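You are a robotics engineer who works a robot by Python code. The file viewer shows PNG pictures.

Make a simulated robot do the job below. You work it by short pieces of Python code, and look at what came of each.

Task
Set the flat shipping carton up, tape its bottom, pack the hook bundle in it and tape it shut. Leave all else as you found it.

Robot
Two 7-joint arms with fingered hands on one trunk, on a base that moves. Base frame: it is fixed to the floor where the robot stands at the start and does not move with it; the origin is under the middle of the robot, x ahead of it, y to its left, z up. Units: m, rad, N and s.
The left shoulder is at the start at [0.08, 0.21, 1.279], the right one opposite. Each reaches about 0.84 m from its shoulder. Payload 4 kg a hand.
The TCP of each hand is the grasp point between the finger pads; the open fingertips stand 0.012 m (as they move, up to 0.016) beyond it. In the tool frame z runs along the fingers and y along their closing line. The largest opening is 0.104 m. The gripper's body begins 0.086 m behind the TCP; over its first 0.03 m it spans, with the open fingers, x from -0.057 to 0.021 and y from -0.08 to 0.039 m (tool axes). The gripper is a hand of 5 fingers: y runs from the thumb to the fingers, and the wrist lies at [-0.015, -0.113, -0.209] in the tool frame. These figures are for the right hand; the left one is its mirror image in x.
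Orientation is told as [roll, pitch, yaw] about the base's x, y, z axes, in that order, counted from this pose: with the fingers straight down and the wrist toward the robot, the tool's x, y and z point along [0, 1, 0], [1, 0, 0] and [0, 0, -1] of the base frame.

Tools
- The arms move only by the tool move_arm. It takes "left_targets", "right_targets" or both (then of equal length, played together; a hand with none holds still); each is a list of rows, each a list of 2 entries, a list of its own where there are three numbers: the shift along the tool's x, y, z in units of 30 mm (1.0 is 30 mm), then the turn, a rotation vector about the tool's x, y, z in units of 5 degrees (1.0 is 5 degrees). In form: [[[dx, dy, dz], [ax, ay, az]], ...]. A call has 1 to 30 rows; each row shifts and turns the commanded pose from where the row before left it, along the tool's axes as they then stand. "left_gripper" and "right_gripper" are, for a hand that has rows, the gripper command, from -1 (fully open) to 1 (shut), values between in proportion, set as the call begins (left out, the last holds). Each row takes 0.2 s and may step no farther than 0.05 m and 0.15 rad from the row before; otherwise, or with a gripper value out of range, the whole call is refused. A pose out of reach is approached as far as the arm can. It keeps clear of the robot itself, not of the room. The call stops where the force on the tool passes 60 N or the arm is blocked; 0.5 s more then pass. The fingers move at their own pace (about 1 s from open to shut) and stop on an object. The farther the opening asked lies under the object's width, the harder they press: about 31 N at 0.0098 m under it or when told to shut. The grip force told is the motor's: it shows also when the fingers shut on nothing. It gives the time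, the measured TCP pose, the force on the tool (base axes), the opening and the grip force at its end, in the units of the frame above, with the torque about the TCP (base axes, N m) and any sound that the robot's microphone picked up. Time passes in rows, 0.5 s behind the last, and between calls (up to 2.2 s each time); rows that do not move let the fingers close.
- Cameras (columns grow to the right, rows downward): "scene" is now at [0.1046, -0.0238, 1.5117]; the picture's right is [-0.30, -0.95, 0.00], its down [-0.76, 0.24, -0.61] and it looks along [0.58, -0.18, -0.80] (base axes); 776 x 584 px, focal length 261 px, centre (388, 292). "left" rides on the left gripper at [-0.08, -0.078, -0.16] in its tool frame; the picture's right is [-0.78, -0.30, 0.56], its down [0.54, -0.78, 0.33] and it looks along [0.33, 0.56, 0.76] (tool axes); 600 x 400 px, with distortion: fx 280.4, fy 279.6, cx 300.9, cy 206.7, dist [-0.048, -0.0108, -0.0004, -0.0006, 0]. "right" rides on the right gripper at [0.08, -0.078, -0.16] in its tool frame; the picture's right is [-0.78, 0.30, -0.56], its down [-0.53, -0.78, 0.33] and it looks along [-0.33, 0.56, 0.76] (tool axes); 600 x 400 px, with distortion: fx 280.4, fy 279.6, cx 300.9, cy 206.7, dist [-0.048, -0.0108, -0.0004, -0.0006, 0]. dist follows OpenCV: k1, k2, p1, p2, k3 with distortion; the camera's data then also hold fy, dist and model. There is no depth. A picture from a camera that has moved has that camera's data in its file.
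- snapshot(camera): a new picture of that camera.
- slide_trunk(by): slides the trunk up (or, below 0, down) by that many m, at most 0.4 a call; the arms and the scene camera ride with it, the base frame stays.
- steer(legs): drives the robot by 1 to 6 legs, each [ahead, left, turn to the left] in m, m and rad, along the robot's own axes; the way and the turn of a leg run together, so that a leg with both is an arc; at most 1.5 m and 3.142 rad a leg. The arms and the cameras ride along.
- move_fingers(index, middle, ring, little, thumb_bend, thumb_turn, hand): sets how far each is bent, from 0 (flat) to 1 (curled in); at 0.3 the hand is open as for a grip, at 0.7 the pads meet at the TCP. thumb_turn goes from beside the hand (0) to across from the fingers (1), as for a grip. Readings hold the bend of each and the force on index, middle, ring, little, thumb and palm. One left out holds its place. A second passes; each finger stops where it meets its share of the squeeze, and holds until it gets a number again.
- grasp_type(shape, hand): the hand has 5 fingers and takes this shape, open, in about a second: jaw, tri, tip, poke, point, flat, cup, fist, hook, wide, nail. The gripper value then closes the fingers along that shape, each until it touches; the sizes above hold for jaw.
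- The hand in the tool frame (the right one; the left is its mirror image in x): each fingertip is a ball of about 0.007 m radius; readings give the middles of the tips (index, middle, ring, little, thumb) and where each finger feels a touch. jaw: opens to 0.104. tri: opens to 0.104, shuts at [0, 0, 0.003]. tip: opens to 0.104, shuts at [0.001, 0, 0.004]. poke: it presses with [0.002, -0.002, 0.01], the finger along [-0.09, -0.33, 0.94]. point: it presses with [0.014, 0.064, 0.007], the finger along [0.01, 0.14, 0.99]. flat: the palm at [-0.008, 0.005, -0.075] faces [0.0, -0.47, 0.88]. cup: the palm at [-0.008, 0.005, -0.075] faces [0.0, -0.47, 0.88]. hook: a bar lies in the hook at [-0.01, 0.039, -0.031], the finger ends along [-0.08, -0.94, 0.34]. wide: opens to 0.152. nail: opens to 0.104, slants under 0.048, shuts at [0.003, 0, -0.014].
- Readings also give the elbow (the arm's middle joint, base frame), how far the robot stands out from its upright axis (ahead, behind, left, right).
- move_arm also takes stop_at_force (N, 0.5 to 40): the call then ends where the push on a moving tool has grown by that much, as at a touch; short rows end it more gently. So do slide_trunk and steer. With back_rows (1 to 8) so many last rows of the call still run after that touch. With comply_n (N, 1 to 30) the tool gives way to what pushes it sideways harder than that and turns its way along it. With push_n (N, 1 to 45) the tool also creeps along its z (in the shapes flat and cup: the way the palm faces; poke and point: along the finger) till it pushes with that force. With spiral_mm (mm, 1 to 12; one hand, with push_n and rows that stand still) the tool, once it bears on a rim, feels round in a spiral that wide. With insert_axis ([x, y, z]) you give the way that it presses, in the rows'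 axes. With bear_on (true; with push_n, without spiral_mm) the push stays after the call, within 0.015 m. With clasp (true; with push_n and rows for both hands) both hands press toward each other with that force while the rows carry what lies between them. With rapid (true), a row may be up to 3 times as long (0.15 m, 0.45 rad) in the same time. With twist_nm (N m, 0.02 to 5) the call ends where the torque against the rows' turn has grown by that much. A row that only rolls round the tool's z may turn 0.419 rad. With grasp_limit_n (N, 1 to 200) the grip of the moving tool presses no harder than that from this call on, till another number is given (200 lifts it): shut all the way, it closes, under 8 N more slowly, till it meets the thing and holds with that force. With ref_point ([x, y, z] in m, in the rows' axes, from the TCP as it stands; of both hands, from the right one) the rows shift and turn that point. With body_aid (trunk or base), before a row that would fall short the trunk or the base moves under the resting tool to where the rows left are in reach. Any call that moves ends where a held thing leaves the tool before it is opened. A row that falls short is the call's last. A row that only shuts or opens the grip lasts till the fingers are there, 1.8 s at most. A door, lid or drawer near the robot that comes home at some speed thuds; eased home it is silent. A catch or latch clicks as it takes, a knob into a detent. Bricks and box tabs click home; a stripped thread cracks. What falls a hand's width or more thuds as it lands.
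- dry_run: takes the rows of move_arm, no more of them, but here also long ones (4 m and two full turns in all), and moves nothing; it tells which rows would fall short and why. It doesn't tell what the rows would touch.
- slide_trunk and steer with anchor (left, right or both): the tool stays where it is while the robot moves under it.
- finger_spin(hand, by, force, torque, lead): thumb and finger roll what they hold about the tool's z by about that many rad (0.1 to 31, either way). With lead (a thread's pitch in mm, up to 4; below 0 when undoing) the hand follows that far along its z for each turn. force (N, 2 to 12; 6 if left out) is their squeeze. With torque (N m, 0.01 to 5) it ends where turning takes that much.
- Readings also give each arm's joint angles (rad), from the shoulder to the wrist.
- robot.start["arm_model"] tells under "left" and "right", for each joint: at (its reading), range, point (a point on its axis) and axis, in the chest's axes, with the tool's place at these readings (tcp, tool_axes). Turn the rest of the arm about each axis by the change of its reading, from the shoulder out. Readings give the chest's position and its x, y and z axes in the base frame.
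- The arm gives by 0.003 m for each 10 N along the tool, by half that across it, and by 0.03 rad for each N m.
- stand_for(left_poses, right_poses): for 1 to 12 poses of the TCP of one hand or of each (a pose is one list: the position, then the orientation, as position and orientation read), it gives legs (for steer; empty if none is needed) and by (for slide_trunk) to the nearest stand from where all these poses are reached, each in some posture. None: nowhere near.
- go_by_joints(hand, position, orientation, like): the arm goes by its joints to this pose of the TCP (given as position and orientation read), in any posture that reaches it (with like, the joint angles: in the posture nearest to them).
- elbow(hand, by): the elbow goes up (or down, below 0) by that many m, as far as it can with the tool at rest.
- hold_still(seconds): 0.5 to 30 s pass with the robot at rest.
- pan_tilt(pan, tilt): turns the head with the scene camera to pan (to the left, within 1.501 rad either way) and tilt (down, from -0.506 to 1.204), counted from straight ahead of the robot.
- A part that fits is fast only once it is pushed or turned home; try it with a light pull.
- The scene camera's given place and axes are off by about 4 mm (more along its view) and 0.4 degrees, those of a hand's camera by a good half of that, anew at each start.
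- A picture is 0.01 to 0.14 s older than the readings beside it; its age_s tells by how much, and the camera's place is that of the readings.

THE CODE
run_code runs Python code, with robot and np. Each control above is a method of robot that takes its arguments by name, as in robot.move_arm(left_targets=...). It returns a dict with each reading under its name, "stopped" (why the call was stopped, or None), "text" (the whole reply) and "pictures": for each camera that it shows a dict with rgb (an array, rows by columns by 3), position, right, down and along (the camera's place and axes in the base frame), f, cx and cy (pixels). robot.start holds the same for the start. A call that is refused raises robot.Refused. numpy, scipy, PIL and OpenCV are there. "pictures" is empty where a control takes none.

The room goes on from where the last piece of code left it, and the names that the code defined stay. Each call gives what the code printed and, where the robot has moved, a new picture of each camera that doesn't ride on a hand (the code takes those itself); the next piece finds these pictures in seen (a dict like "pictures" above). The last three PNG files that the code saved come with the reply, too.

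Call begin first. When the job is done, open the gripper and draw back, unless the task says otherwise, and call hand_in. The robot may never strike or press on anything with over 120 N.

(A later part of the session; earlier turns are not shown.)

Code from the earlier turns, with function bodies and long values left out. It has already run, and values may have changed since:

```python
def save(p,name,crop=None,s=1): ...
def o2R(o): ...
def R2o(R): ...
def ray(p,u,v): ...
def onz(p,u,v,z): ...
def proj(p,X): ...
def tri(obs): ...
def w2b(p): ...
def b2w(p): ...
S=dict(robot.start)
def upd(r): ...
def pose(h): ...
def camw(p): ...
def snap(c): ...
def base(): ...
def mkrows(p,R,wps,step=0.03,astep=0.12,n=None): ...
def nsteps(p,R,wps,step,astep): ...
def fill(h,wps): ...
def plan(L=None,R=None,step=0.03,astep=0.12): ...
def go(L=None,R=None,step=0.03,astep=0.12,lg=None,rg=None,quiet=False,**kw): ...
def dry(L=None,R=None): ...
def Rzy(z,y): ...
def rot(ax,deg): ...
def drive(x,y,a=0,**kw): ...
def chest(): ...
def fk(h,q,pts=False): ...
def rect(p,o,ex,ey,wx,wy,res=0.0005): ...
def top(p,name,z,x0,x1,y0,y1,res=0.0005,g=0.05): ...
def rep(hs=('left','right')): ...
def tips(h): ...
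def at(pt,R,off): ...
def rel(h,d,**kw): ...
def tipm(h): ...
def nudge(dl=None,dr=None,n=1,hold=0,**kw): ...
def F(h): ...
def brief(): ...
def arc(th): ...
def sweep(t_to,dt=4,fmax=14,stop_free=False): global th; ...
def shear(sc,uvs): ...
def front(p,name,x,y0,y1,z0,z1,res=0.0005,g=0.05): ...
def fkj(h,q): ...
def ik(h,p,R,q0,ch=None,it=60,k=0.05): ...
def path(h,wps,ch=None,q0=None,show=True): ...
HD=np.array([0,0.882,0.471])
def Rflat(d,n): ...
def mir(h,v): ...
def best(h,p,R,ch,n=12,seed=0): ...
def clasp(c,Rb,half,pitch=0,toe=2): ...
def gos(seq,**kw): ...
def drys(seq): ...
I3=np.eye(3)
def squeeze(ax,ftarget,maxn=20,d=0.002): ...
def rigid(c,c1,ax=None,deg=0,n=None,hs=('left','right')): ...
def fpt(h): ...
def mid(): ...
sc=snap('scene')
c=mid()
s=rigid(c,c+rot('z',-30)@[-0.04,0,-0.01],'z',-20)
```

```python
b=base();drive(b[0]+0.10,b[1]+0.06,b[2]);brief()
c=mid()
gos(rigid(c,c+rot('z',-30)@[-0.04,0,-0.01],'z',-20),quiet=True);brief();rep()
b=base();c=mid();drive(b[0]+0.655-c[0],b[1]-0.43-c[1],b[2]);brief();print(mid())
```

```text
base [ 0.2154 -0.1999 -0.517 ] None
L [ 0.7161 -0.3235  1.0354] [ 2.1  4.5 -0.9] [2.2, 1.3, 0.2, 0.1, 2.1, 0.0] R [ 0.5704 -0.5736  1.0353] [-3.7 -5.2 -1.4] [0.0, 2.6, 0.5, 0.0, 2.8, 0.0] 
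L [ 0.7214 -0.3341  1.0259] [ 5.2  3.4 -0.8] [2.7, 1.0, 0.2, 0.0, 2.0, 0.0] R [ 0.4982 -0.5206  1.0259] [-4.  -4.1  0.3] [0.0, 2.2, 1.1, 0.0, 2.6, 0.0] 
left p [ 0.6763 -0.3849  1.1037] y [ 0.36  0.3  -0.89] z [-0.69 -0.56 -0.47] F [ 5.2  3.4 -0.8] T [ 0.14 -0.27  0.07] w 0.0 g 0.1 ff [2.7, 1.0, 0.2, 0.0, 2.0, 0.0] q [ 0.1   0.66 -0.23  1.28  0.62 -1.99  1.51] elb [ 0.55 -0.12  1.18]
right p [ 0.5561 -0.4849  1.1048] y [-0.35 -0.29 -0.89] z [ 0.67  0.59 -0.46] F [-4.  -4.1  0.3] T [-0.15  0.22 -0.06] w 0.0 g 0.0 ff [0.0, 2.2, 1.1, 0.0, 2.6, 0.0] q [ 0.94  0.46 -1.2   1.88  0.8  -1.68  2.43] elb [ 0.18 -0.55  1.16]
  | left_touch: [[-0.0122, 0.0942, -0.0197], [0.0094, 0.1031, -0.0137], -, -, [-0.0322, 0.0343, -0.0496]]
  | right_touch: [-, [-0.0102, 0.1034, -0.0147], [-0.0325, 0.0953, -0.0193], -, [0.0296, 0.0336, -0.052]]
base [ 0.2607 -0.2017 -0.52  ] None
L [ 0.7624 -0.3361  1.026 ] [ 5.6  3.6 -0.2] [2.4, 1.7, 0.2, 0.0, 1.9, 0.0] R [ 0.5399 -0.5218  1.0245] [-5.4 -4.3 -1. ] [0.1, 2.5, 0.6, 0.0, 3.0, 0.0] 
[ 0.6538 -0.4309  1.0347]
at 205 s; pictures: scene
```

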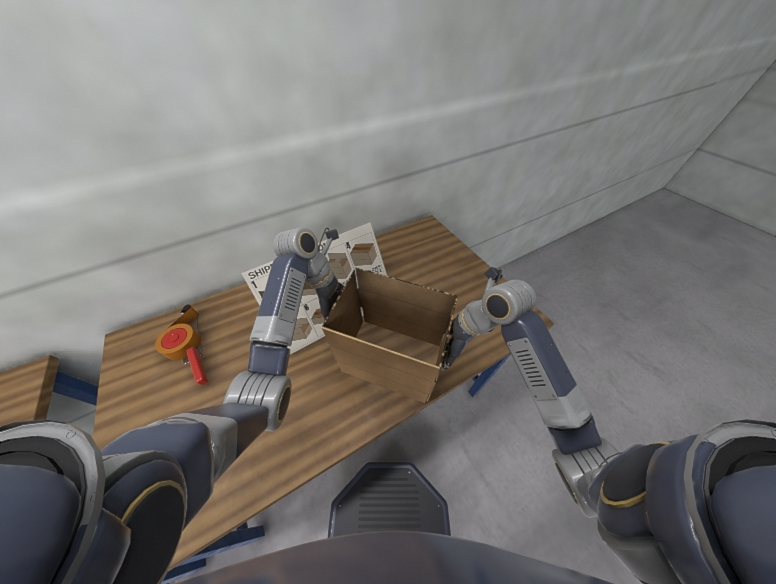

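```python
nudge(dl=[0,0,-0.022],dr=[0,0,-0.022],n=4);brief()
for i in range(10):
    nudge(dl=[0,0,-0.002],dr=[0,0,-0.002],hold=3);brief()
    if F('left')[2]+F('right')[2]>1.2: break
print(mid())
cB=mid();Rb=rot('z',-50);ey=Rb[:,1]
nudge(dl=ey*0.015,dr=-ey*0.015,n=5);brief()
sc=snap('scene');top(sc,'a.png',1.142,0.45,0.87,-0.65,-0.2)
```

```text
L [ 0.7617 -0.3356  1.0045] [ 5.2  3.3 -0.4] [2.7, 1.3, 0.3, 0.0, 2.2, 0.0] R [ 0.5402 -0.5225  1.0035] [-4.5 -3.9 -1.2] [0.1, 2.3, 1.2, 0.1, 3.0, 0.0] 
L [ 0.7617 -0.3347  0.9993] [ 4.9  3.9 -0.6] [2.3, 1.6, 0.6, 0.0, 2.1, 0.0] R [ 0.5408 -0.5225  1.0009] [-4.2 -5.2  2. ] [0.0, 2.3, 1.0, 0.0, 3.1, 0.1] 
[ 0.6539 -0.4309  1.0098]
L [ 0.7707 -0.3284  1.0037] [-0.4  0.3 -1.1] [0.0, 0.1, 0.0, 0.1, 0.1, 0.0] R [ 0.5338 -0.5296  1.0022] [-1.1 -0.1  0.2] [0.1, 0.0, 0.1, 0.0, 0.0, 0.0]
at 209 s; pictures: scene, a.png
```

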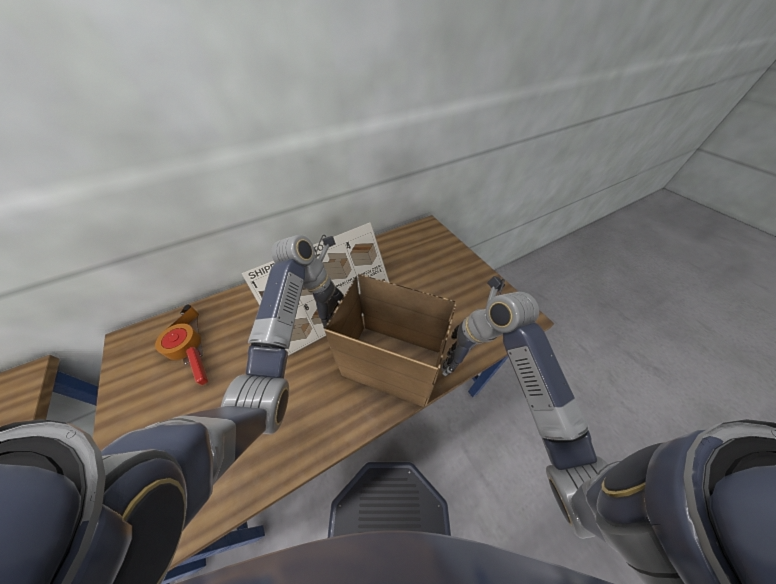

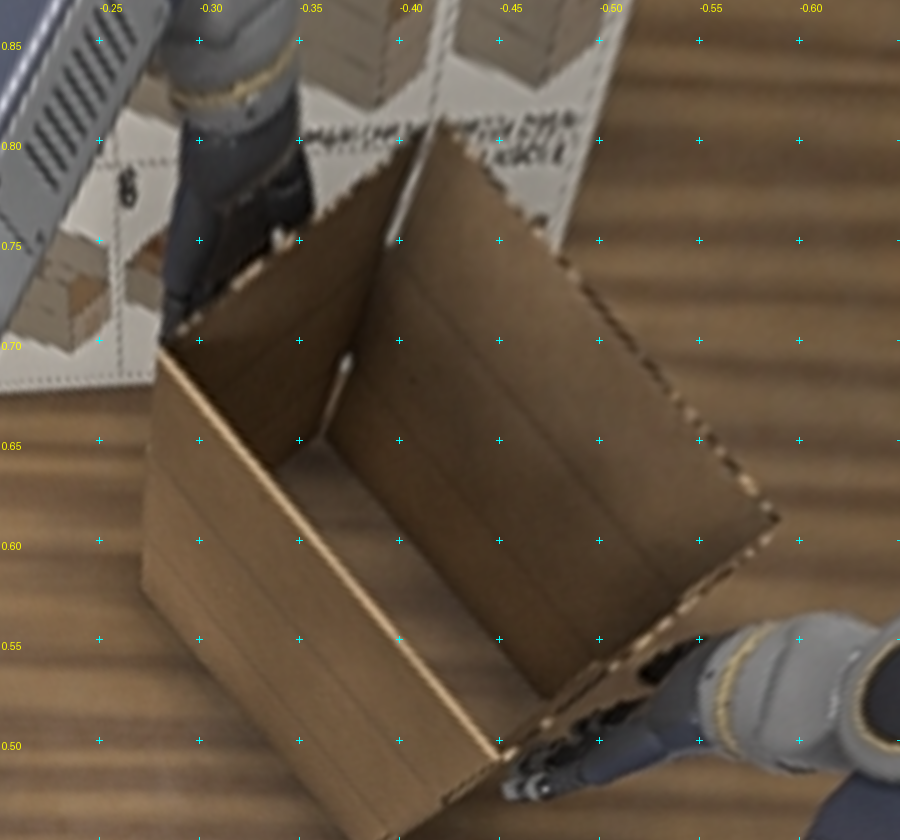

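```python
cB=np.array([0.653,-0.4345,0]);ex=Rb[:,0]
MT=np.array([-0.011,0.106,-0.0197])
def flap_pose(h,c,e,half,zc,ang,rho,slope,Rextra=I3,off=MT):
    # e: outward unit vector of that wall; ang: fold angle (deg) from upright, inward
    t=np.radians(ang); d=-e*np.sin(t)+np.array([0,0,np.cos(t)]); n=e*np.cos(t)+np.array([0,0,np.sin(t)])
    pt=np.array([c[0],c[1],zc])+e*half+d*rho+n*0.009
    s=np.radians(slope); hd=-e*np.cos(s)+np.array([0,0,-np.sin(s)]); hn=e*np.sin(s)+np.array([0,0,-np.cos(s)])
    return at(pt,Rextra@Rflat(hd,hn),mir(h,off))
cc,Rc=chest();print(cc,base())
for slope in(20,35,50):
  print(slope)
  for h,sg in(('left',1),('right',-1)):
    w=[flap_pose(h,cB,ey*sg,0.135,1.05,a,0.065,slope) for a in(-10,30,70,110)]
    B=best(h,*w[0],None,8)
    if B: path(h,w,q0=B[0][1])
    else: print(h,'none')
```

```text
[ 0.2649 -0.203   1.4304] [ 0.2607 -0.2017 -0.52  ]
20
l q [ 0.58  1.17 -1.24  0.59  1.81 -1.72 -1.95] err 0.000 margin 0.29 j6 elb [ 0.71 -0.02  1.31] wr [ 0.96 -0.18  1.27]
l q [ 0.62  1.12 -1.27  0.79  1.81 -1.64 -1.81] err 0.000 margin 0.37 j6 elb [ 0.7  -0.01  1.29] wr [ 0.93 -0.21  1.27]
l q [ 0.59  1.04 -1.27  0.84  1.76 -1.57 -1.78] err 0.000 margin 0.44 j6 elb [ 0.69 -0.02  1.27] wr [ 0.9  -0.23  1.24]
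l q [ 0.53  0.96 -1.22  0.72  1.69 -1.53 -1.88] err 0.000 margin 0.48 j6 elb [ 0.68 -0.04  1.25] wr [ 0.9  -0.24  1.19]
r q [ 1.43  0.25 -0.93  1.82  1.06 -1.9  -1.34] err 0.000 margin 0.11 j6 elb [ 0.19 -0.48  1.14] wr [ 0.35 -0.69  1.27]
r q [ 1.33  0.22 -0.96  1.84  1.01 -1.81 -1.26] err 0.000 margin 0.20 j6 elb [ 0.2  -0.47  1.14] wr [ 0.38 -0.67  1.27]
r q [ 1.13  0.12 -0.83  1.79  0.89 -1.73 -1.31] err 0.000 margin 0.28 j6 elb [ 0.21 -0.44  1.13] wr [ 0.41 -0.64  1.24]
r q [ 0.97  0.05 -0.65  1.68  0.82 -1.64 -1.44] err 0.000 margin 0.36 j6 elb [ 0.22 -0.42  1.13] wr [ 0.41 -0.64  1.19]
35
l q [ 0.67  1.27 -1.4   0.91  1.75 -1.59 -1.71] err 0.000 margin 0.42 j6 elb [0.72 0.   1.34] wr [ 0.92 -0.21  1.33]
l q [ 0.66  1.24 -1.42  1.05  1.73 -1.53 -1.58] err 0.000 margin 0.47 j6 elb [0.71 0.   1.33] wr [ 0.89 -0.24  1.33]
l q [ 0.63  1.16 -1.42  1.09  1.66 -1.47 -1.53] err 0.000 margin 0.54 j6 elb [ 0.71 -0.01  1.31] wr [ 0.86 -0.26  1.3 ]
l q [ 0.6   1.06 -1.4   1.02  1.58 -1.43 -1.59] err 0.000 margin 0.58 j6 elb [ 0.69 -0.02  1.28] wr [ 0.86 -0.27  1.25]
r q [ 1.53  1.1  -1.68  1.94  1.47 -1.28 -0.83] err 0.000 margin 0.34 j1 elb [ 0.09 -0.65  1.3 ] wr [ 0.39 -0.66  1.33]
r q [ 1.37  1.11 -1.7   1.95  1.42 -1.2  -0.68] err 0.000 margin 0.49 j1 elb [ 0.12 -0.67  1.3 ] wr [ 0.42 -0.63  1.33]
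r q [ 1.28  1.   -1.73  1.89  1.28 -1.17 -0.63] err 0.000 margin 0.59 j1 elb [ 0.15 -0.67  1.27] wr [ 0.45 -0.61  1.3 ]
r q [ 1.3   0.87 -1.79  1.8   1.18 -1.14 -0.7 ] err 0.000 margin 0.57 j1 elb [ 0.15 -0.64  1.24] wr [ 0.45 -0.61  1.25]
50
l q [ 0.67  1.38 -1.51  1.14  1.64 -1.52 -1.48] err 0.000 margin 0.48 j6 elb [0.72 0.01 1.37] wr [ 0.88 -0.25  1.37]
l q [ 0.64  1.37 -1.52  1.23  1.62 -1.49 -1.35] err 0.000 margin 0.52 j6 elb [ 0.73 -0.    1.37] wr [ 0.84 -0.28  1.37]
l q [ 0.59  1.3  -1.53  1.26  1.55 -1.44 -1.28] err 0.000 margin 0.57 j6 elb [ 0.72 -0.02  1.35] wr [ 0.82 -0.3   1.34]
l q [ 0.57  1.18 -1.53  1.21  1.45 -1.4  -1.31] err 0.000 margin 0.61 j6 elb [ 0.71 -0.02  1.32] wr [ 0.81 -0.31  1.29]
r q [ 1.27  1.36 -1.68  1.99  1.46 -1.32 -0.5 ] err 0.000 margin 0.58 j4 elb [ 0.15 -0.71  1.37] wr [ 0.43 -0.62  1.37]
r q [ 1.1   1.35 -1.67  1.96  1.42 -1.32 -0.36] err 0.000 margin 0.61 j4 elb [ 0.19 -0.71  1.37] wr [ 0.47 -0.59  1.37]
r q [ 0.99  1.25 -1.7   1.89  1.3  -1.3  -0.3 ] err 0.000 margin 0.67 j4 elb [ 0.23 -0.71  1.34] wr [ 0.49 -0.57  1.34]
r q [ 0.99  1.1  -1.75  1.82  1.16 -1.28 -0.35] err 0.000 margin 0.73 j6 elb [ 0.23 -0.69  1.3 ] wr [ 0.5  -0.57  1.29]
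at 209 s; pictures: none, as the robot has not moved
```

```python
def fp2(h,ang,rho=0.065,pitch=72,out=0):
    sg=1 if h=='left' else -1; e=ey*sg
    t=np.radians(ang); d=-e*np.sin(t)+np.array([0,0,np.cos(t)]); n=e*np.cos(t)+np.array([0,0,np.sin(t)])
    pt=np.array([cB[0],cB[1],1.05])+e*(0.135+out)+d*rho+n*0.009+ex*0.01
    R=Rb@rot('x',-sg*12)@rot('y',pitch)@Rflat([1,0,0],[0,-sg,0])
    return at(pt,R,mir(h,MT))
print(fp2('left',0)[1]@HD)
seq=[{h:fp2(h,0,out=0.02) for h in('left','right')}]+[{h:fp2(h,a) for h in('left','right')} for a in(0,30,60,90,112)]
for h in('left','right'): path(h,[s[h] for s in seq])
drys(seq)
```

```text
[ 0.0471 -0.3637 -0.9301]
l q [ 0.87  0.98 -1.13  1.52  1.53 -1.52  1.67] err 0.000 margin 0.48 j6 elb [0.66 0.04 1.26] wr [ 0.82 -0.19  1.36]
l q [ 0.9   1.1  -1.32  1.56  1.66 -1.35  1.72] err 0.000 margin 0.65 j6 elb [0.68 0.06 1.29] wr [ 0.8  -0.2   1.36]
l q [ 0.87  1.1  -1.36  1.62  1.62 -1.29  1.81] err 0.000 margin 0.72 j6 elb [0.68 0.05 1.29] wr [ 0.78 -0.23  1.36]
l q [ 0.83  1.02 -1.39  1.64  1.53 -1.25  1.85] err 0.000 margin 0.76 j6 elb [0.67 0.04 1.27] wr [ 0.75 -0.24  1.34]
l q [ 0.81  0.92 -1.4   1.62  1.43 -1.24  1.83] err 0.000 margin 0.77 j6 elb [0.66 0.03 1.25] wr [ 0.74 -0.25  1.31]
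l q [ 0.82  0.84 -1.39  1.58  1.37 -1.24  1.77] err 0.000 margin 0.77 j6 elb [0.64 0.03 1.23] wr [ 0.75 -0.25  1.28]
r q [ 1.15  0.21 -1.05  2.28  0.71 -1.76  2.19] err 0.000 margin 0.24 j6 elb [ 0.21 -0.48  1.14] wr [ 0.38 -0.55  1.36]
r q [ 1.    0.22 -0.99  2.26  0.65 -1.74  2.25] err 0.000 margin 0.27 j6 elb [ 0.21 -0.48  1.14] wr [ 0.4  -0.54  1.36]
r q [ 0.76  0.22 -0.89  2.22  0.55 -1.69  2.33] err 0.000 margin 0.32 j6 elb [ 0.23 -0.48  1.14] wr [ 0.43 -0.52  1.36]
r q [ 0.55  0.16 -0.77  2.15  0.44 -1.6   2.31] err 0.000 margin 0.40 j6 elb [ 0.23 -0.46  1.13] wr [ 0.45 -0.5   1.34]
r q [ 0.47  0.07 -0.71  2.08  0.38 -1.49  2.24] err 0.000 margin 0.48 j4 elb [ 0.22 -0.44  1.13] wr [ 0.46 -0.49  1.31]
r q [ 0.48 -0.01 -0.69  2.04  0.36 -1.41  2.16] err 0.000 margin 0.53 j4 elb [ 0.21 -0.42  1.13] wr [ 0.46 -0.49  1.28]
every row is in reach
left fingertips at the last pose, as now bent (base frame): [[0.6, -0.581, 1.049], [0.589, -0.565, 1.032], [0.579, -0.544, 1.034], [0.57, -0.516, 1.051], [0.617, -0.588, 1.099]]
right fingertips at the last pose, as now bent (base frame): [[0.462, -0.644, 1.048], [0.46, -0.624, 1.032], [0.451, -0.603, 1.035], [0.433, -0.579, 1.051], [0.459, -0.659, 1.1]]
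at 209 s; pictures: scene
```

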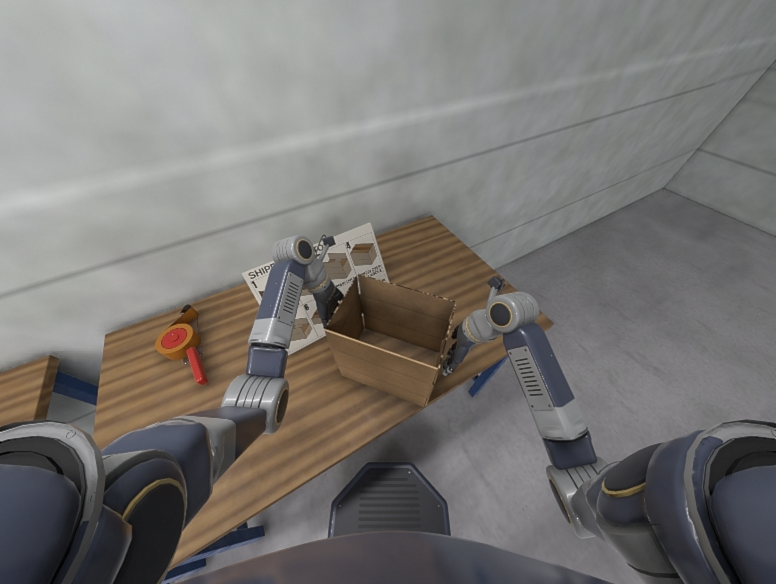

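```python
H2=('left','right')
gos({h:fp2(h,0,out=0.02,pitch=78) for h in H2},step=0.02);gos({h:fp2(h,0,out=0.01,pitch=78) for h in H2},quiet=True)
for a in(0,10,20,30,45,60):
    gos({h:fp2(h,a,pitch=78) for h in H2},quiet=True,step=0.006);print(a,end=' ');brief()
    if max(np.linalg.norm(F(h)) for h in H2)>8:break
sc=snap('scene');save(sc,'a.png',(270,220,550,430),4)
```

```text
left p [ 0.7428 -0.3642  1.2103] y [ 0.33  0.04 -0.94] z [-0.67 -0.69 -0.27] F [ 0.8 -0.2  0.9] T [0.01 0.03 0.03] w 0.0002 g 0.1 ff [0.0, 0.1, 0.0, 0.0, 0.1, 0.0] q [ 0.34  0.74 -0.3   1.42  1.   -2.02  1.58] elb [ 0.62 -0.09  1.2 ]
right p [ 0.5651 -0.5112  1.2126] y [-0.1  -0.32 -0.94] z [ 0.8   0.54 -0.27] F [-0.2 -0.4 -0.3] T [ 0.01 -0.01  0.  ] w 0.0 g 0.0 ff [0.0, 0.0, 0.0, 0.0, 0.0, 0.0] q [ 1.16  0.43 -1.09  2.2   0.91 -1.74  2.36] elb [ 0.2  -0.53  1.15]
0 L [ 0.7701 -0.3478  1.1212] [-0.3  0.3 -0.8] [0.1, 0.3, 0.1, 0.0, 0.0, 0.0] R [ 0.5468 -0.5347  1.1229] [ 0.4  0.5 -0.3] [0.0, 0.0, 0.0, 0.0, 0.1, 0.0] 
10 L [ 0.7623 -0.3549  1.1219] [0.9 0.4 0. ] [0.0, 1.2, 0.7, 0.0, 0.0, 0.0] R [ 0.5542 -0.5302  1.1205] [-2.8 -1.9  1.3] [0.0, 1.7, 0.7, 0.0, 0.1, 0.0] 
20 L [ 0.7537 -0.3609  1.1209] [3.7 2.2 0. ] [0.0, 3.3, 0.5, 0.1, 0.0, 0.1] R [ 0.563  -0.5228  1.1202] [-3.3 -2.6 -0.8] [0.0, 2.0, 1.8, 0.1, 0.0, 0.1] 
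30 L [ 0.7472 -0.3683  1.1182] [ 5.2  3.  -0.2] [0.0, 4.7, 0.0, 0.1, 0.1, 0.1] R [ 0.5722 -0.5127  1.116 ] [-3.3 -3.1  0.7] [0.0, 4.2, 0.5, 0.1, 0.0, 0.0] 
45 L [ 0.7316 -0.3792  1.111 ] [3.6 3.  1. ] [0.0, 4.1, 0.1, 0.1, 0.1, 0.1] R [ 0.5822 -0.503   1.1093] [-3.5 -2.8  0.8] [0.0, 4.3, 0.0, 0.0, 0.0, 0.0] 
60 L [ 0.722  -0.3895  1.0996] [1.8 2.  2.6] [0.0, 3.9, 0.0, 0.0, 0.0, 0.0] R [ 0.5953 -0.4948  1.0957] [-2.4 -1.1  2.6] [0.1, 3.5, 0.0, 0.1, 0.0, 0.1]
at 218 s; pictures: scene, a.png
```

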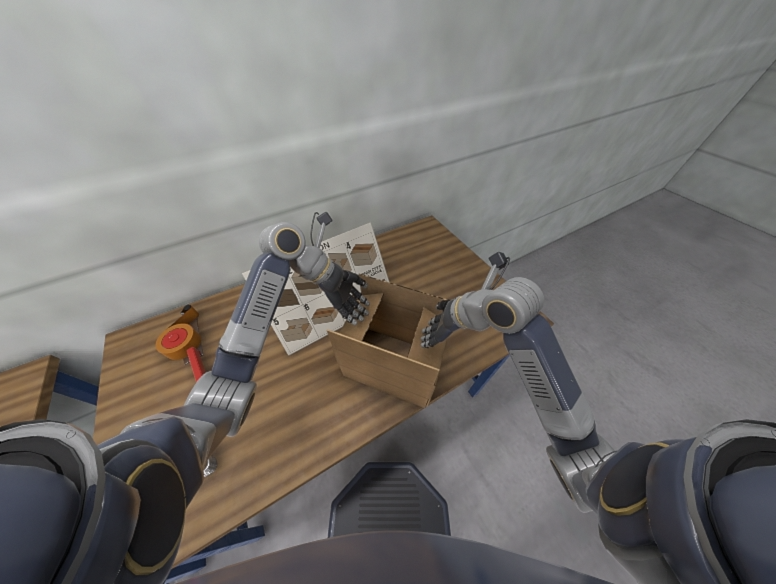

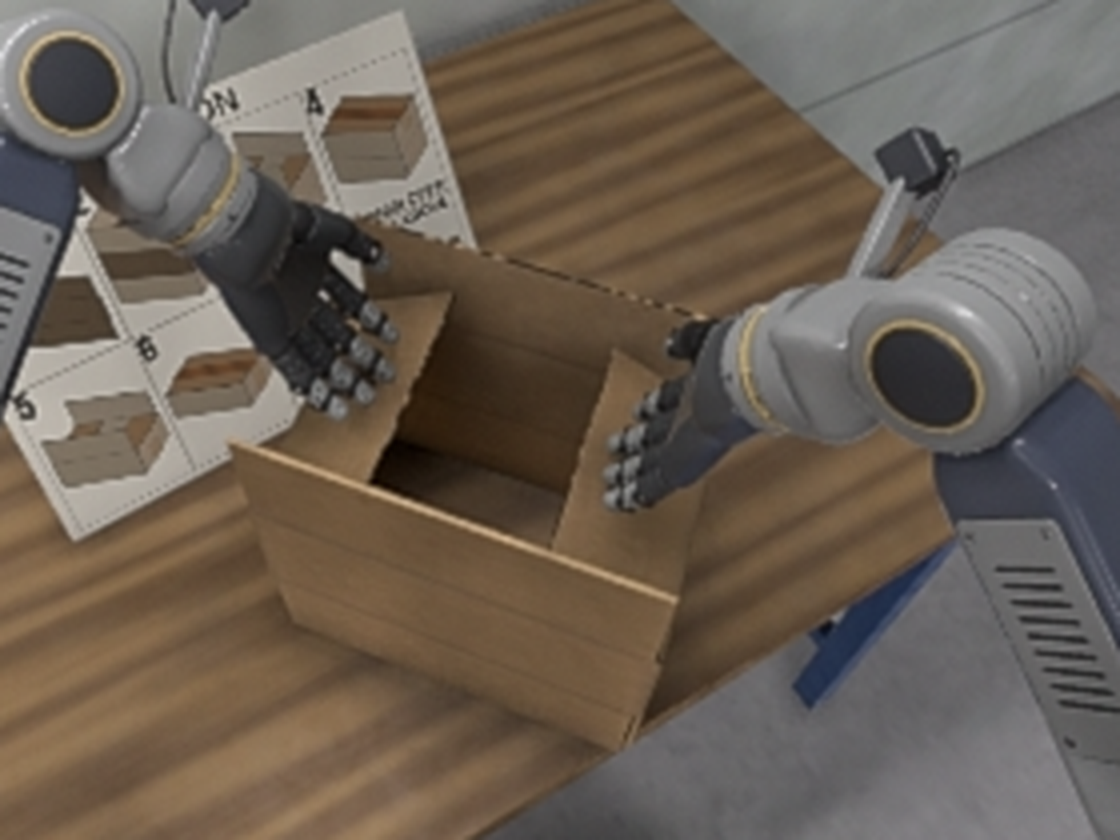

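```python
for a in(75,90,102,115):
    gos({h:fp2(h,a,pitch=78) for h in H2},quiet=True,step=0.006);print(a,end=' ');brief()
    if max(np.linalg.norm(F(h)) for h in H2)>8:break
upd(robot.hold_still(seconds=2));brief()
sc=snap('scene');save(sc,'a.png',(270,220,550,430),4)
for a in(108,101,94,87,80,70):
    gos({h:fp2(h,a,pitch=78) for h in H2},quiet=True,step=0.006);print(a,end=' ');brief()
sc=snap('scene');save(sc,'b.png',(270,220,550,430),4)
```

```text
75 L [ 0.715  -0.3942  1.0821] [1.3 0.3 3.3] [0.0, 2.8, 0.0, 0.0, 0.0, 0.0] R [ 0.6017 -0.4887  1.083 ] [-1.1 -1.6  3.2] [0.1, 3.1, 0.0, 0.0, 0.1, 0.0] 
90 L [ 0.7137 -0.3952  1.0663] [ 1.1 -0.2  2.9] [0.1, 3.2, 0.0, 0.1, 0.0, 0.1] R [ 0.6071 -0.4878  1.0651] [-0.4 -0.   3.7] [0.0, 3.1, 0.1, 0.0, 0.1, 0.0] 
102 L [ 0.7129 -0.3959  1.0506] [-0.  -0.3  3.2] [0.0, 3.1, 0.1, 0.0, 0.0, 0.1] R [ 0.6039 -0.4858  1.052 ] [1.3 0.6 2.9] [0.1, 3.0, 0.0, 0.1, 0.0, 0.0] 
115 L [ 0.7151 -0.3941  1.0397] [0.2 0.1 3. ] [0.0, 3.1, 0.1, 0.0, 0.0, 0.1] R [ 0.6016 -0.4892  1.0354] [0.9 0.4 3.1] [0.1, 3.0, 0.0, 0.0, 0.0, 0.0] 
L [ 0.7151 -0.3931  1.0366] [-0.9 -1.9  2.7] [0.0, 2.8, 0.1, 0.0, 0.0, 0.1] R [ 0.6004 -0.4893  1.0352] [1.1 2.1 2.6] [0.0, 2.7, 0.1, 0.0, 0.0, 0.1] 
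108 L [ 0.7151 -0.3951  1.047 ] [-0.  -0.2  1.3] [0.0, 1.4, 0.0, 0.0, 0.0, 0.1] R [ 0.6032 -0.4879  1.0427] [0.7 0.3 0.9] [0.0, 1.6, 0.0, 0.0, 0.1, 0.0] 
101 L [ 0.7128 -0.3954  1.0523] [-0.4 -0.   0.7] [0.0, 1.2, 0.0, 0.0, 0.0, 0.0] R [ 0.6037 -0.4873  1.0534] [ 1.  -1.1  1. ] [0.1, 1.1, 0.0, 0.1, 0.0, 0.1] 
94 L [ 0.7143 -0.3929  1.0612] [-0.5  0.3  1.3] [0.1, 1.6, 0.0, 0.0, 0.0, 0.0] R [ 0.6031 -0.4873  1.0591] [-1.2  0.5  0.9] [0.0, 0.7, 0.0, 0.1, 0.0, 0.0] 
87 L [ 0.7136 -0.3955  1.0689] [0.2 0.1 1.3] [0.1, 1.0, 0.0, 0.0, 0.0, 0.0] R [ 0.6049 -0.4872  1.0695] [-0.4  0.1 -0.3] [0.0, 0.2, 0.1, 0.0, 0.1, 0.0] 
80 L [ 0.7156 -0.394   1.0771] [-0.3  0.7 -0.9] [0.0, 0.0, 0.0, 0.0, 0.0, 0.0] R [ 0.6005 -0.4883  1.076 ] [-1.1 -0.3  0. ] [0.0, 0.0, 0.1, 0.0, 0.0, 0.0] 
70 L [ 0.7194 -0.3913  1.0891] [-0.5 -0.4 -0.5] [0.1, 0.1, 0.0, 0.1, 0.0, 0.0] R [ 0.5983 -0.4933  1.0854] [-0.5  0.1  0.1] [0.0, 0.0, 0.0, 0.1, 0.0, 0.1]
at 230 s; pictures: scene, a.png, b.png
```

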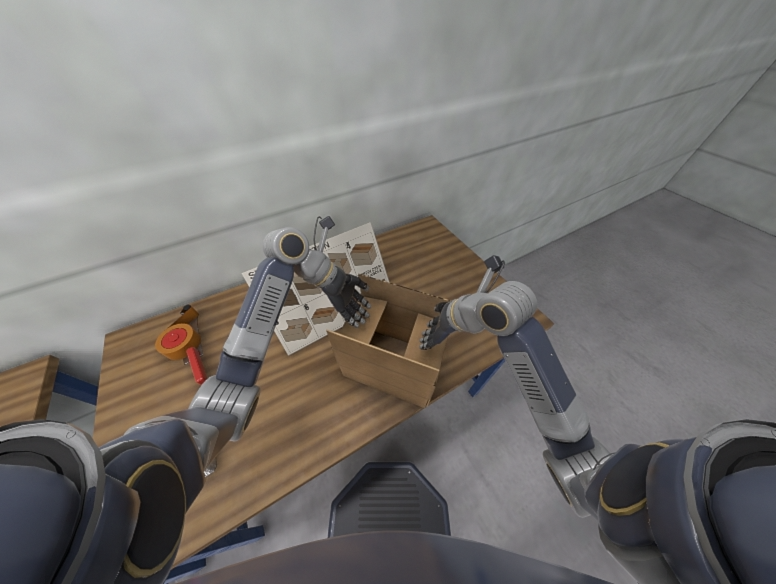

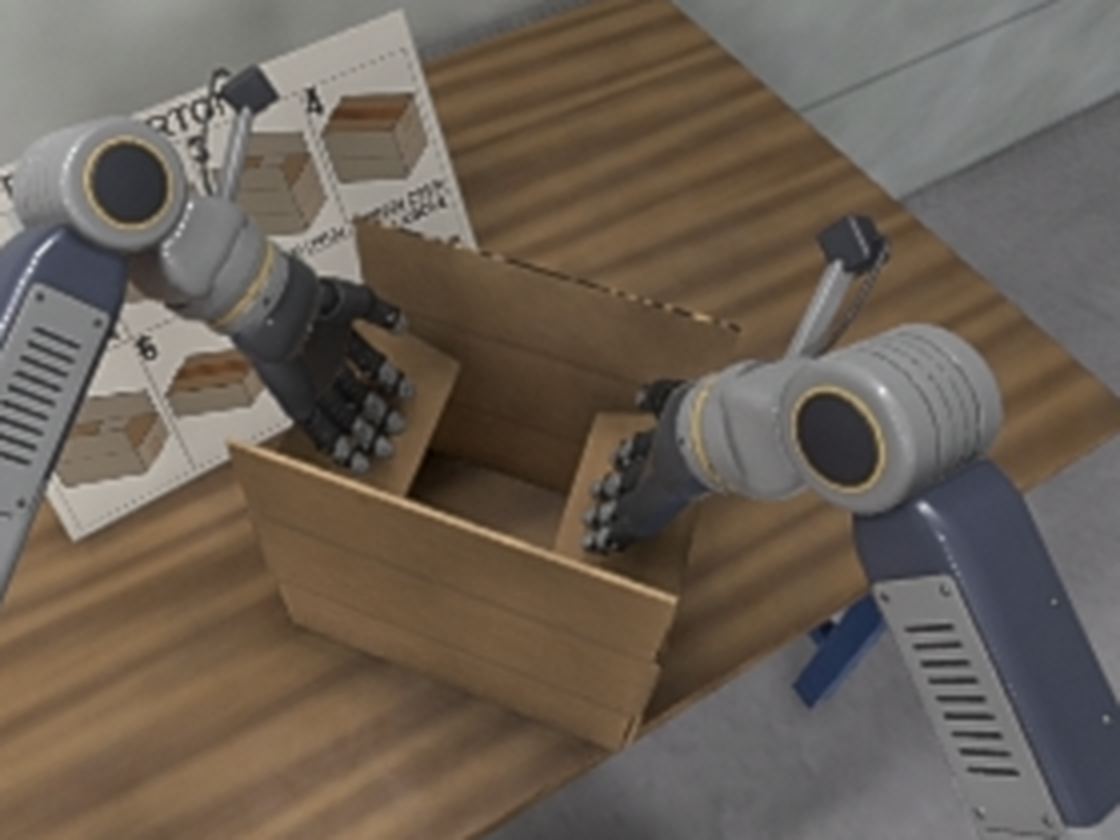

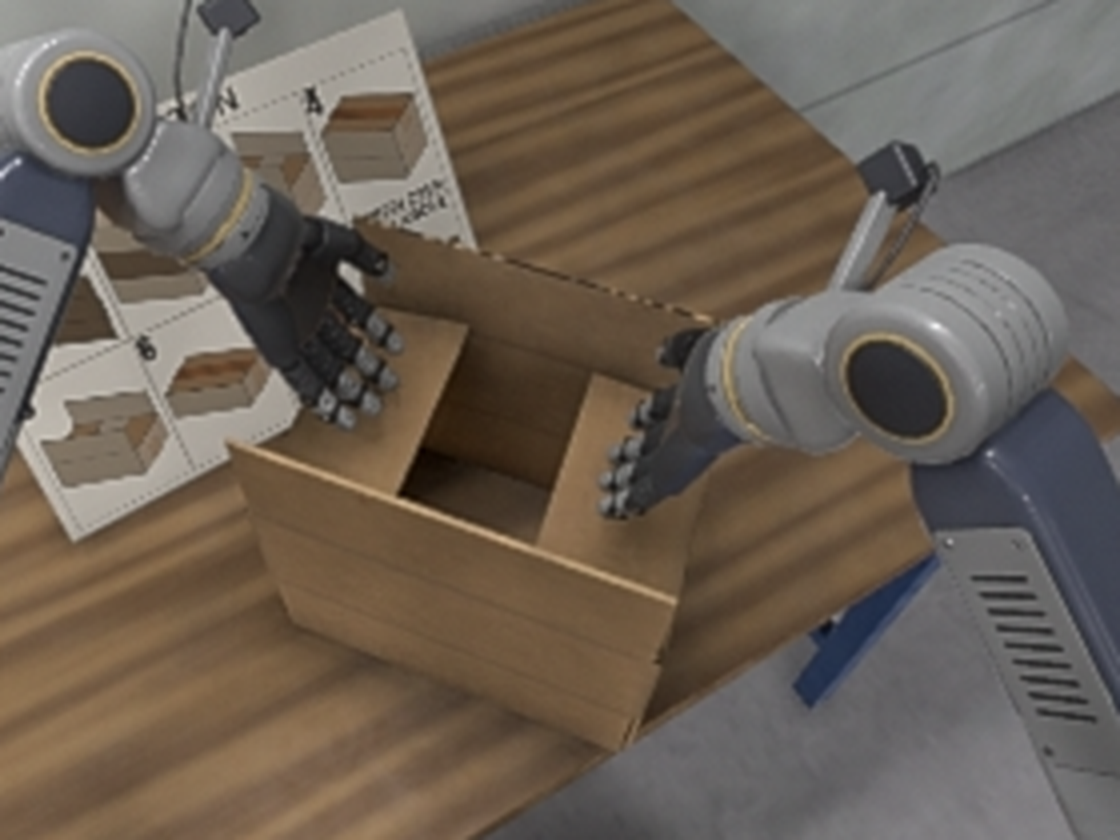

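```python
nudge(dl=[0,0,0.1],dr=[0,0,0.1],n=4);brief()
def home(x=0.42,half=0.2,z=1.2,pitch=40):
    b=base();Rh=rot('z',np.degrees(b[2]));return clasp(np.array([b[0],b[1],z])+Rh@[x,0,0],Rh,half,pitch)
gos(home(0.45,0.17,1.23,45))
b=base();drive(0.05,-0.2,b[2])
drive(0.05,-0.68,np.radians(22))
sc=snap('scene');top(sc,'a.png',1.142,0.45,0.87,-0.65,-0.2)
```

```text
L [ 0.7191 -0.3903  1.1888] [-0.4 -0.5  0.6] [0.0, 0.1, 0.1, 0.0, 0.0, 0.0] R [ 0.5966 -0.4941  1.1852] [-0.4 -0.6  0.2] [0.0, 0.0, 0.0, 0.1, 0.0, 0.0] 
left p [ 0.6688 -0.3058  1.2833] y [ 0.77  0.06 -0.64] z [-0.18 -0.93 -0.31] F [0.5 0.3 0.4] T [-0.02 -0.04 -0.01] w 0.0002 g 0.0 ff [0.1, 0.0, 0.0, 0.0, 0.0, 0.0] q [ 1.04  0.4  -0.9   2.39  0.83 -1.7   1.84] elb [0.52 0.01 1.15]
right p [ 0.5552 -0.4986  1.2842] y [ 0.34 -0.7  -0.63] z [ 0.72  0.62 -0.3 ] F [0.  0.3 0. ] T [ 0.03 -0.02 -0.03] w 0.0 g 0.1 ff [0.0, 0.1, 0.1, 0.0, 0.1, 0.1] q [ 1.25  0.51 -1.13  2.41  0.89 -1.58  1.92] elb [ 0.18 -0.55  1.16]
base [ 0.0473 -0.1982 -0.522 ] None
base [ 0.0571 -0.6759  0.39  ] None
at 241 s; pictures: scene, a.png
```

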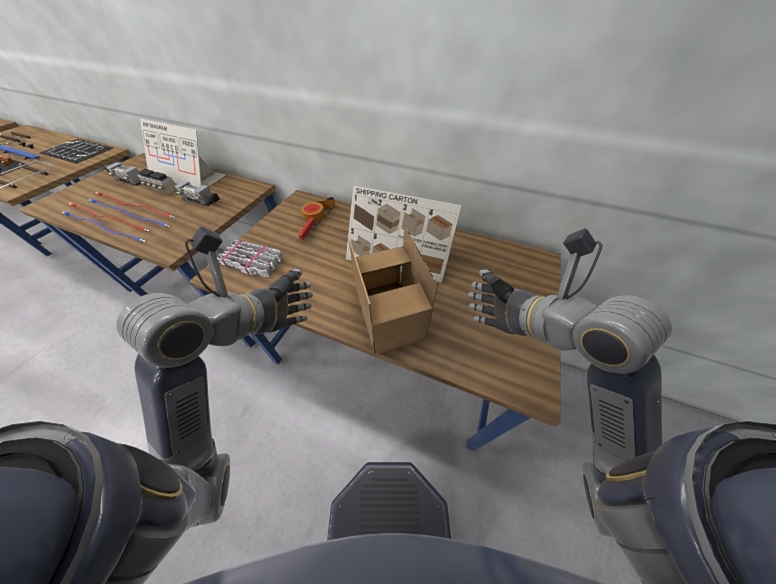

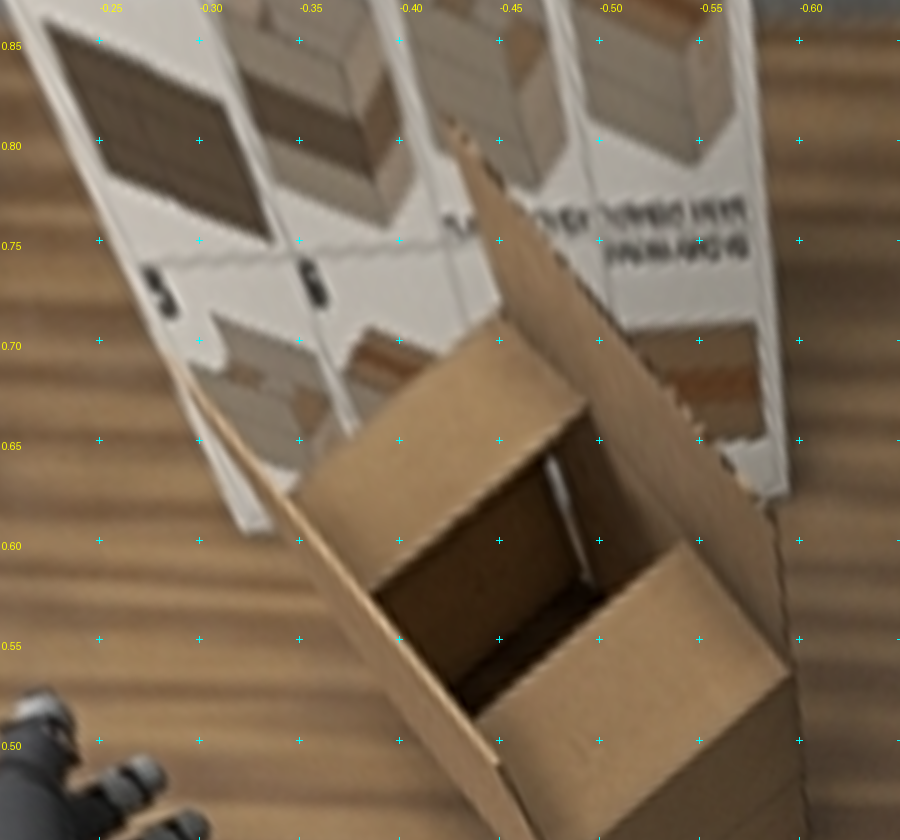

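```python
drive(0.19,-0.65,np.radians(22))
Rb=rot('z',40);cB=np.array([0.652,-0.4355,1.0])
seq=[clasp(cB+[-0.03,-0.02,0.21],Rb,0.15,45),clasp(cB,Rb,0.125,35),clasp(cB,Rb,0.092,35)]
for h in H2: path(h,[s[h] for s in seq])
drys(seq)
```

```text
base [ 0.1844 -0.6513  0.39  ] None
l q [ 0.72  0.08 -0.97  2.5   0.1  -1.66  2.01] err 0.000 margin 0.06 j4 elb [ 0.17 -0.41  1.13] wr [ 0.33 -0.4   1.39]
l q [ 0.49 -0.49 -0.49  1.84  0.31 -0.44  1.26] err 0.000 margin 0.66 j2 elb [ 0.08 -0.54  1.17] wr [ 0.35 -0.42  1.14]
l q [ 0.63 -0.49 -0.69  1.79  0.12 -0.42  1.38] err 0.000 margin 0.66 j2 elb [ 0.09 -0.55  1.17] wr [ 0.37 -0.45  1.14]
r q [ 1.09  0.81 -1.18  2.01  1.21 -1.3   1.68] err 0.000 margin 0.56 j4 elb [ 0.49 -0.97  1.22] wr [ 0.62 -0.76  1.39]
r q [ 1.44  0.42 -1.77  1.54  1.23 -0.67  0.88] err 0.000 margin 0.43 j1 elb [ 0.39 -0.93  1.16] wr [ 0.61 -0.73  1.14]
r q [ 1.34  0.53 -1.9   1.58  1.15 -0.49  1.12] err 0.000 margin 0.53 j1 elb [ 0.42 -0.95  1.18] wr [ 0.59 -0.71  1.14]
every row is in reach
left fingertips at the last pose, as now bent (base frame): [[0.489, -0.49, 1.013], [0.486, -0.491, 0.989], [0.467, -0.501, 0.975], [0.437, -0.514, 0.972], [0.469, -0.497, 1.062]]
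right fingertips at the last pose, as now bent (base frame): [[0.578, -0.672, 1.011], [0.572, -0.672, 0.988], [0.554, -0.68, 0.974], [0.524, -0.695, 0.97], [0.558, -0.681, 1.061]]
at 243 s; pictures: scene
```

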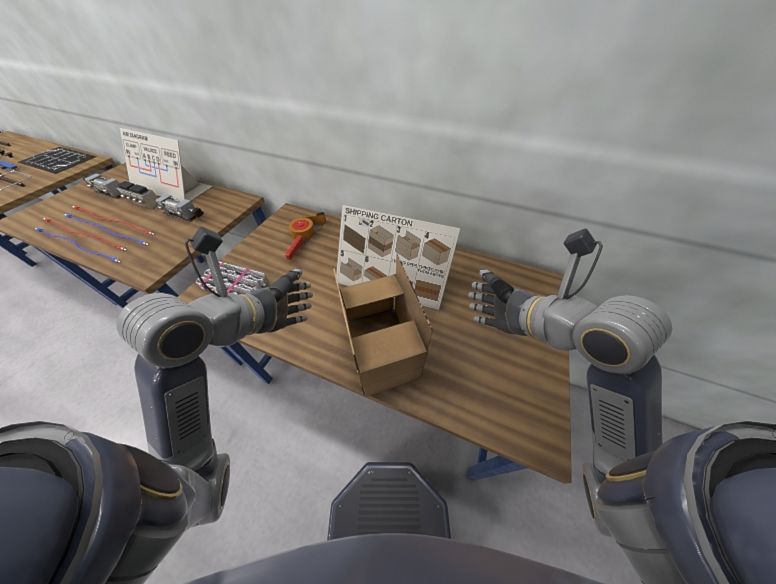

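```python
gos(clasp(cB+[-0.02,-0.015,0.17],Rb,0.15,42),quiet=True)
gos(clasp(cB,Rb,0.125,35),quiet=True);gos(clasp(cB,Rb,0.103,35),step=0.008);ey=Rb[:,1]
squeeze(ey,4.5)
print(S.get('left_touch'),S.get('right_touch'),np.linalg.norm(fpt('left')-fpt('right')),mid())
```

```text
left p [ 0.5838 -0.4334  1.0459] y [ 0.28  0.81 -0.51] z [ 0.85 -0.46 -0.25] F [ 0.6  0.4 -0.4] T [ 0.01 -0.01 -0.02] w 0.0002 g 0.0 ff [0.0, 0.0, 0.1, 0.1, 0.0, 0.0] q [ 0.61 -0.48 -0.64  1.81  0.21 -0.44  1.31] elb [ 0.09 -0.55  1.18]
right p [ 0.6407 -0.5051  1.0466] y [ 0.85  0.13 -0.51] z [-0.3   0.92 -0.25] F [-0.1  0.8  0.4] T [-0.    0.01  0.01] w 0.0 g 0.0 ff [0.1, 0.0, 0.0, 0.1, 0.0, 0.0] q [ 1.47 -0.08 -1.35  1.57  0.87 -1.06  0.62] elb [ 0.31 -0.8   1.13]
L [ 0.5949 -0.3552  0.99  ] [-3.6  3.6 -0.6] [1.5, 1.0, 1.5, 0.2, 1.0, 0.0] R [ 0.7239 -0.5093  0.9929] [ 3.4 -4.4  0.8] [0.0, 0.0, 3.4, 0.1, 2.7, 0.1] 
[[-0.013, 0.0947, -0.02], [0.0106, 0.1027, -0.0156], [0.0328, 0.0951, -0.0195], None, [-0.0218, 0.0051, -0.0646]] [None, None, [-0.0321, 0.0953, -0.0188], None, [0.0273, 0.0272, -0.0618]] 0.18410717737803114 [ 0.6536 -0.4349  1.    ]
at 256 s; pictures: scene
```

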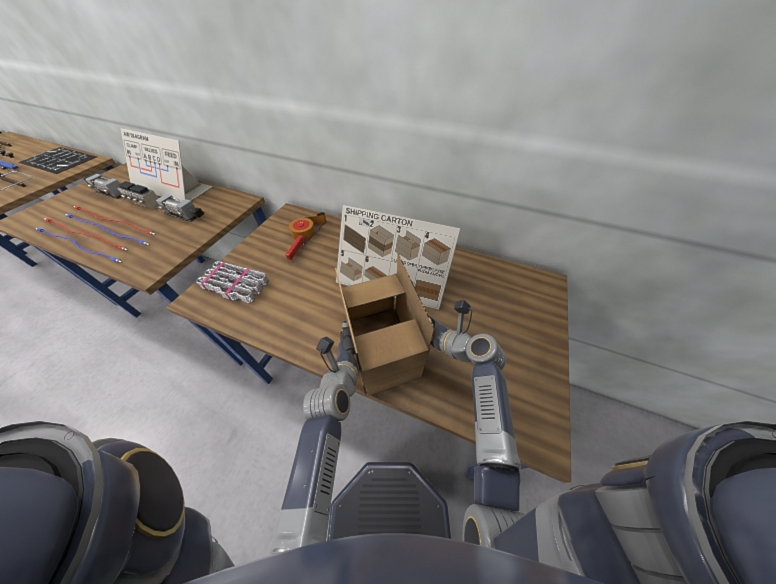

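```python
c=mid();gos(rigid(c,c+[-0.01,0,0.03]),quiet=True);brief()
c=mid();gos(rigid(c,c+[-0.02,-0.02,0],'z',-18),quiet=True);brief()
upd(robot.steer(legs=[[0,0,-base()[2]]]));brief();print(base(),mid())
b=base();c=mid();drive(b[0]+0.645-c[0],b[1]-0.72-c[1],0);brief();print(mid());rep()
```

```text
L [ 0.5844 -0.3554  1.0199] [-3.4  4.  -1. ] [1.1, 1.7, 1.0, 0.0, 1.9, 0.1] R [ 0.7144 -0.5095  1.0209] [ 3.4 -4.3  0. ] [0.0, 1.0, 0.0, 0.4, 4.4, 0.1] 
L [ 0.5947 -0.3588  1.0217] [-2.7  3.7 -0.4] [0.6, 1.3, 0.9, 0.0, 2.1, 0.0] R [ 0.6632 -0.5461  1.0214] [ 1.7 -4.5 -1.7] [0.0, 3.0, 1.2, 0.1, 0.3, 0.1] 
L [ 0.6748 -0.5393  1.0197] [ 0.2  4.  -0.3] [1.2, 1.0, 1.4, 0.1, 1.0, 0.0] R [ 0.6675 -0.739   1.0224] [ 0.4 -3.8 -1.4] [0.1, 2.8, 1.2, 0.1, 0.7, 0.0] 
[ 0.1875 -0.651  -0.004 ] [ 0.6653 -0.6384  1.0299]
base [ 0.1665 -0.733  -0.003 ] None
L [ 0.656  -0.6206  1.0214] [-0.1  3.4  0.1] [0.3, 1.4, 0.6, 0.0, 2.6, 0.1] R [ 0.6456 -0.8216  1.0221] [ 0.5 -4.3 -1.5] [0.1, 2.6, 1.2, 0.0, 0.3, 0.0] 
[ 0.6446 -0.7211  1.0303]
left p [ 0.5957 -0.6863  1.0749] y [ 0.74  0.44 -0.51] z [ 0.36 -0.9  -0.26] F [-0.1  3.4  0.1] T [0.07 0.02 0.17] w 0.0 g 0.0 ff [0.3, 1.4, 0.6, 0.0, 2.6, 0.1] q [ 0.26 -0.36 -0.27  1.91  0.63 -0.75  0.98] elb [ 0.13 -0.55  1.16]
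right p [ 0.588  -0.7543  1.0768] y [ 0.72 -0.46 -0.51] z [ 0.38  0.89 -0.26] F [ 0.5 -4.3 -1.5] T [-0.12  0.08 -0.22] w 0.0 g 0.1 ff [0.1, 2.6, 1.2, 0.0, 0.3, 0.0] q [ 1.25 -0.8  -0.78  1.92  0.52 -0.99  0.37] elb [ 0.16 -0.73  1.23]
  | left_touch: [-, [0.0101, 0.1036, -0.0152], [0.0325, 0.096, -0.0191], -, [-0.0242, 0.0244, -0.0627]]
  | right_touch: [-, [-0.0095, 0.1031, -0.0148], [-0.0333, 0.0954, -0.0197], -, [0.0243, 0.0039, -0.0639]]
at 269 s; pictures: scene
```

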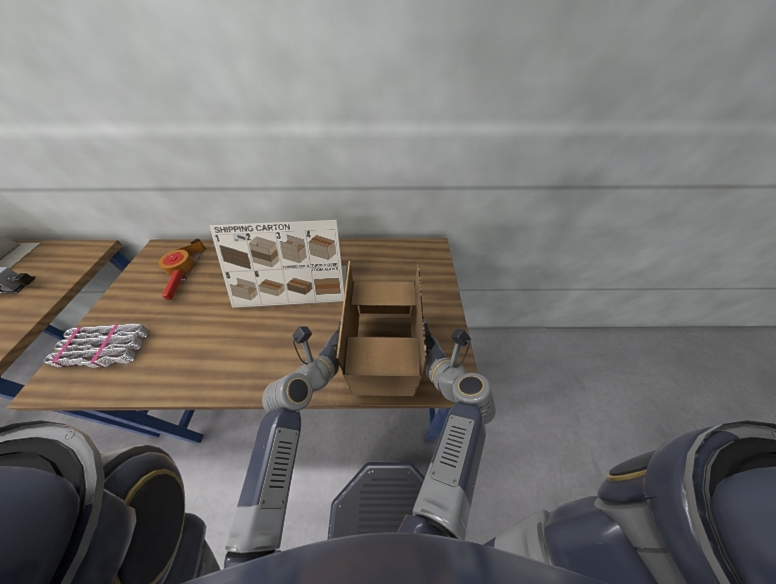

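```python
nudge(dl=[0,0,-0.024],dr=[0,0,-0.024],n=4);brief()
for i in range(6):
    nudge(dl=[0,0,-0.002],dr=[0,0,-0.002],hold=3);brief()
    if F('left')[2]+F('right')[2]>0.8: break
print(mid())
nudge(dl=[0,0.02,0],dr=[0,-0.02,0],n=5);brief()
sc=snap('scene');top(sc,'a.png',1.142,0.42,0.85,-0.9,-0.55)
```

```text
L [ 0.6533 -0.6208  0.9964] [0.3 3.3 1.2] [0.7, 1.0, 1.0, 0.1, 1.9, 0.1] R [ 0.6474 -0.8203  0.9987] [ 0.9 -5.5 -0.6] [0.0, 2.5, 1.9, 0.0, 0.1, 0.1] 
L [ 0.654  -0.6208  0.9943] [ 0.2  4.7 -0.2] [0.3, 1.5, 0.5, 0.0, 1.8, 0.0] R [ 0.6461 -0.8212  0.9977] [-0.2 -5.  -0.5] [0.0, 2.4, 1.0, 0.0, 0.8, 0.1] 
L [ 0.6558 -0.6213  0.9928] [-0.8  4.5 -0.1] [0.8, 0.8, 1.1, 0.0, 1.9, 0.0] R [ 0.6457 -0.8201  0.9949] [ 0.9 -4.8  0.1] [0.0, 2.9, 1.0, 0.0, 0.2, 0.0] 
L [ 0.654  -0.6227  0.993 ] [-0.   4.8  0.5] [0.2, 1.1, 2.8, 0.1, 0.6, 0.0] R [ 0.6462 -0.8224  0.9944] [ 0.2 -4.9  0.5] [0.0, 3.0, 1.1, 0.0, 1.1, 0.0] 
[ 0.644  -0.7211  1.0019]
L [ 0.6539 -0.6081  0.9887] [ 0.5 -1.3  0.2] [0.1, 0.0, 0.0, 0.0, 0.0, 0.0] R [ 0.6468 -0.8367  0.9917] [-0.1  0.2  0.4] [0.0, 0.1, 0.1, 0.0, 0.0, 0.1]
at 277 s; pictures: scene, a.png
```

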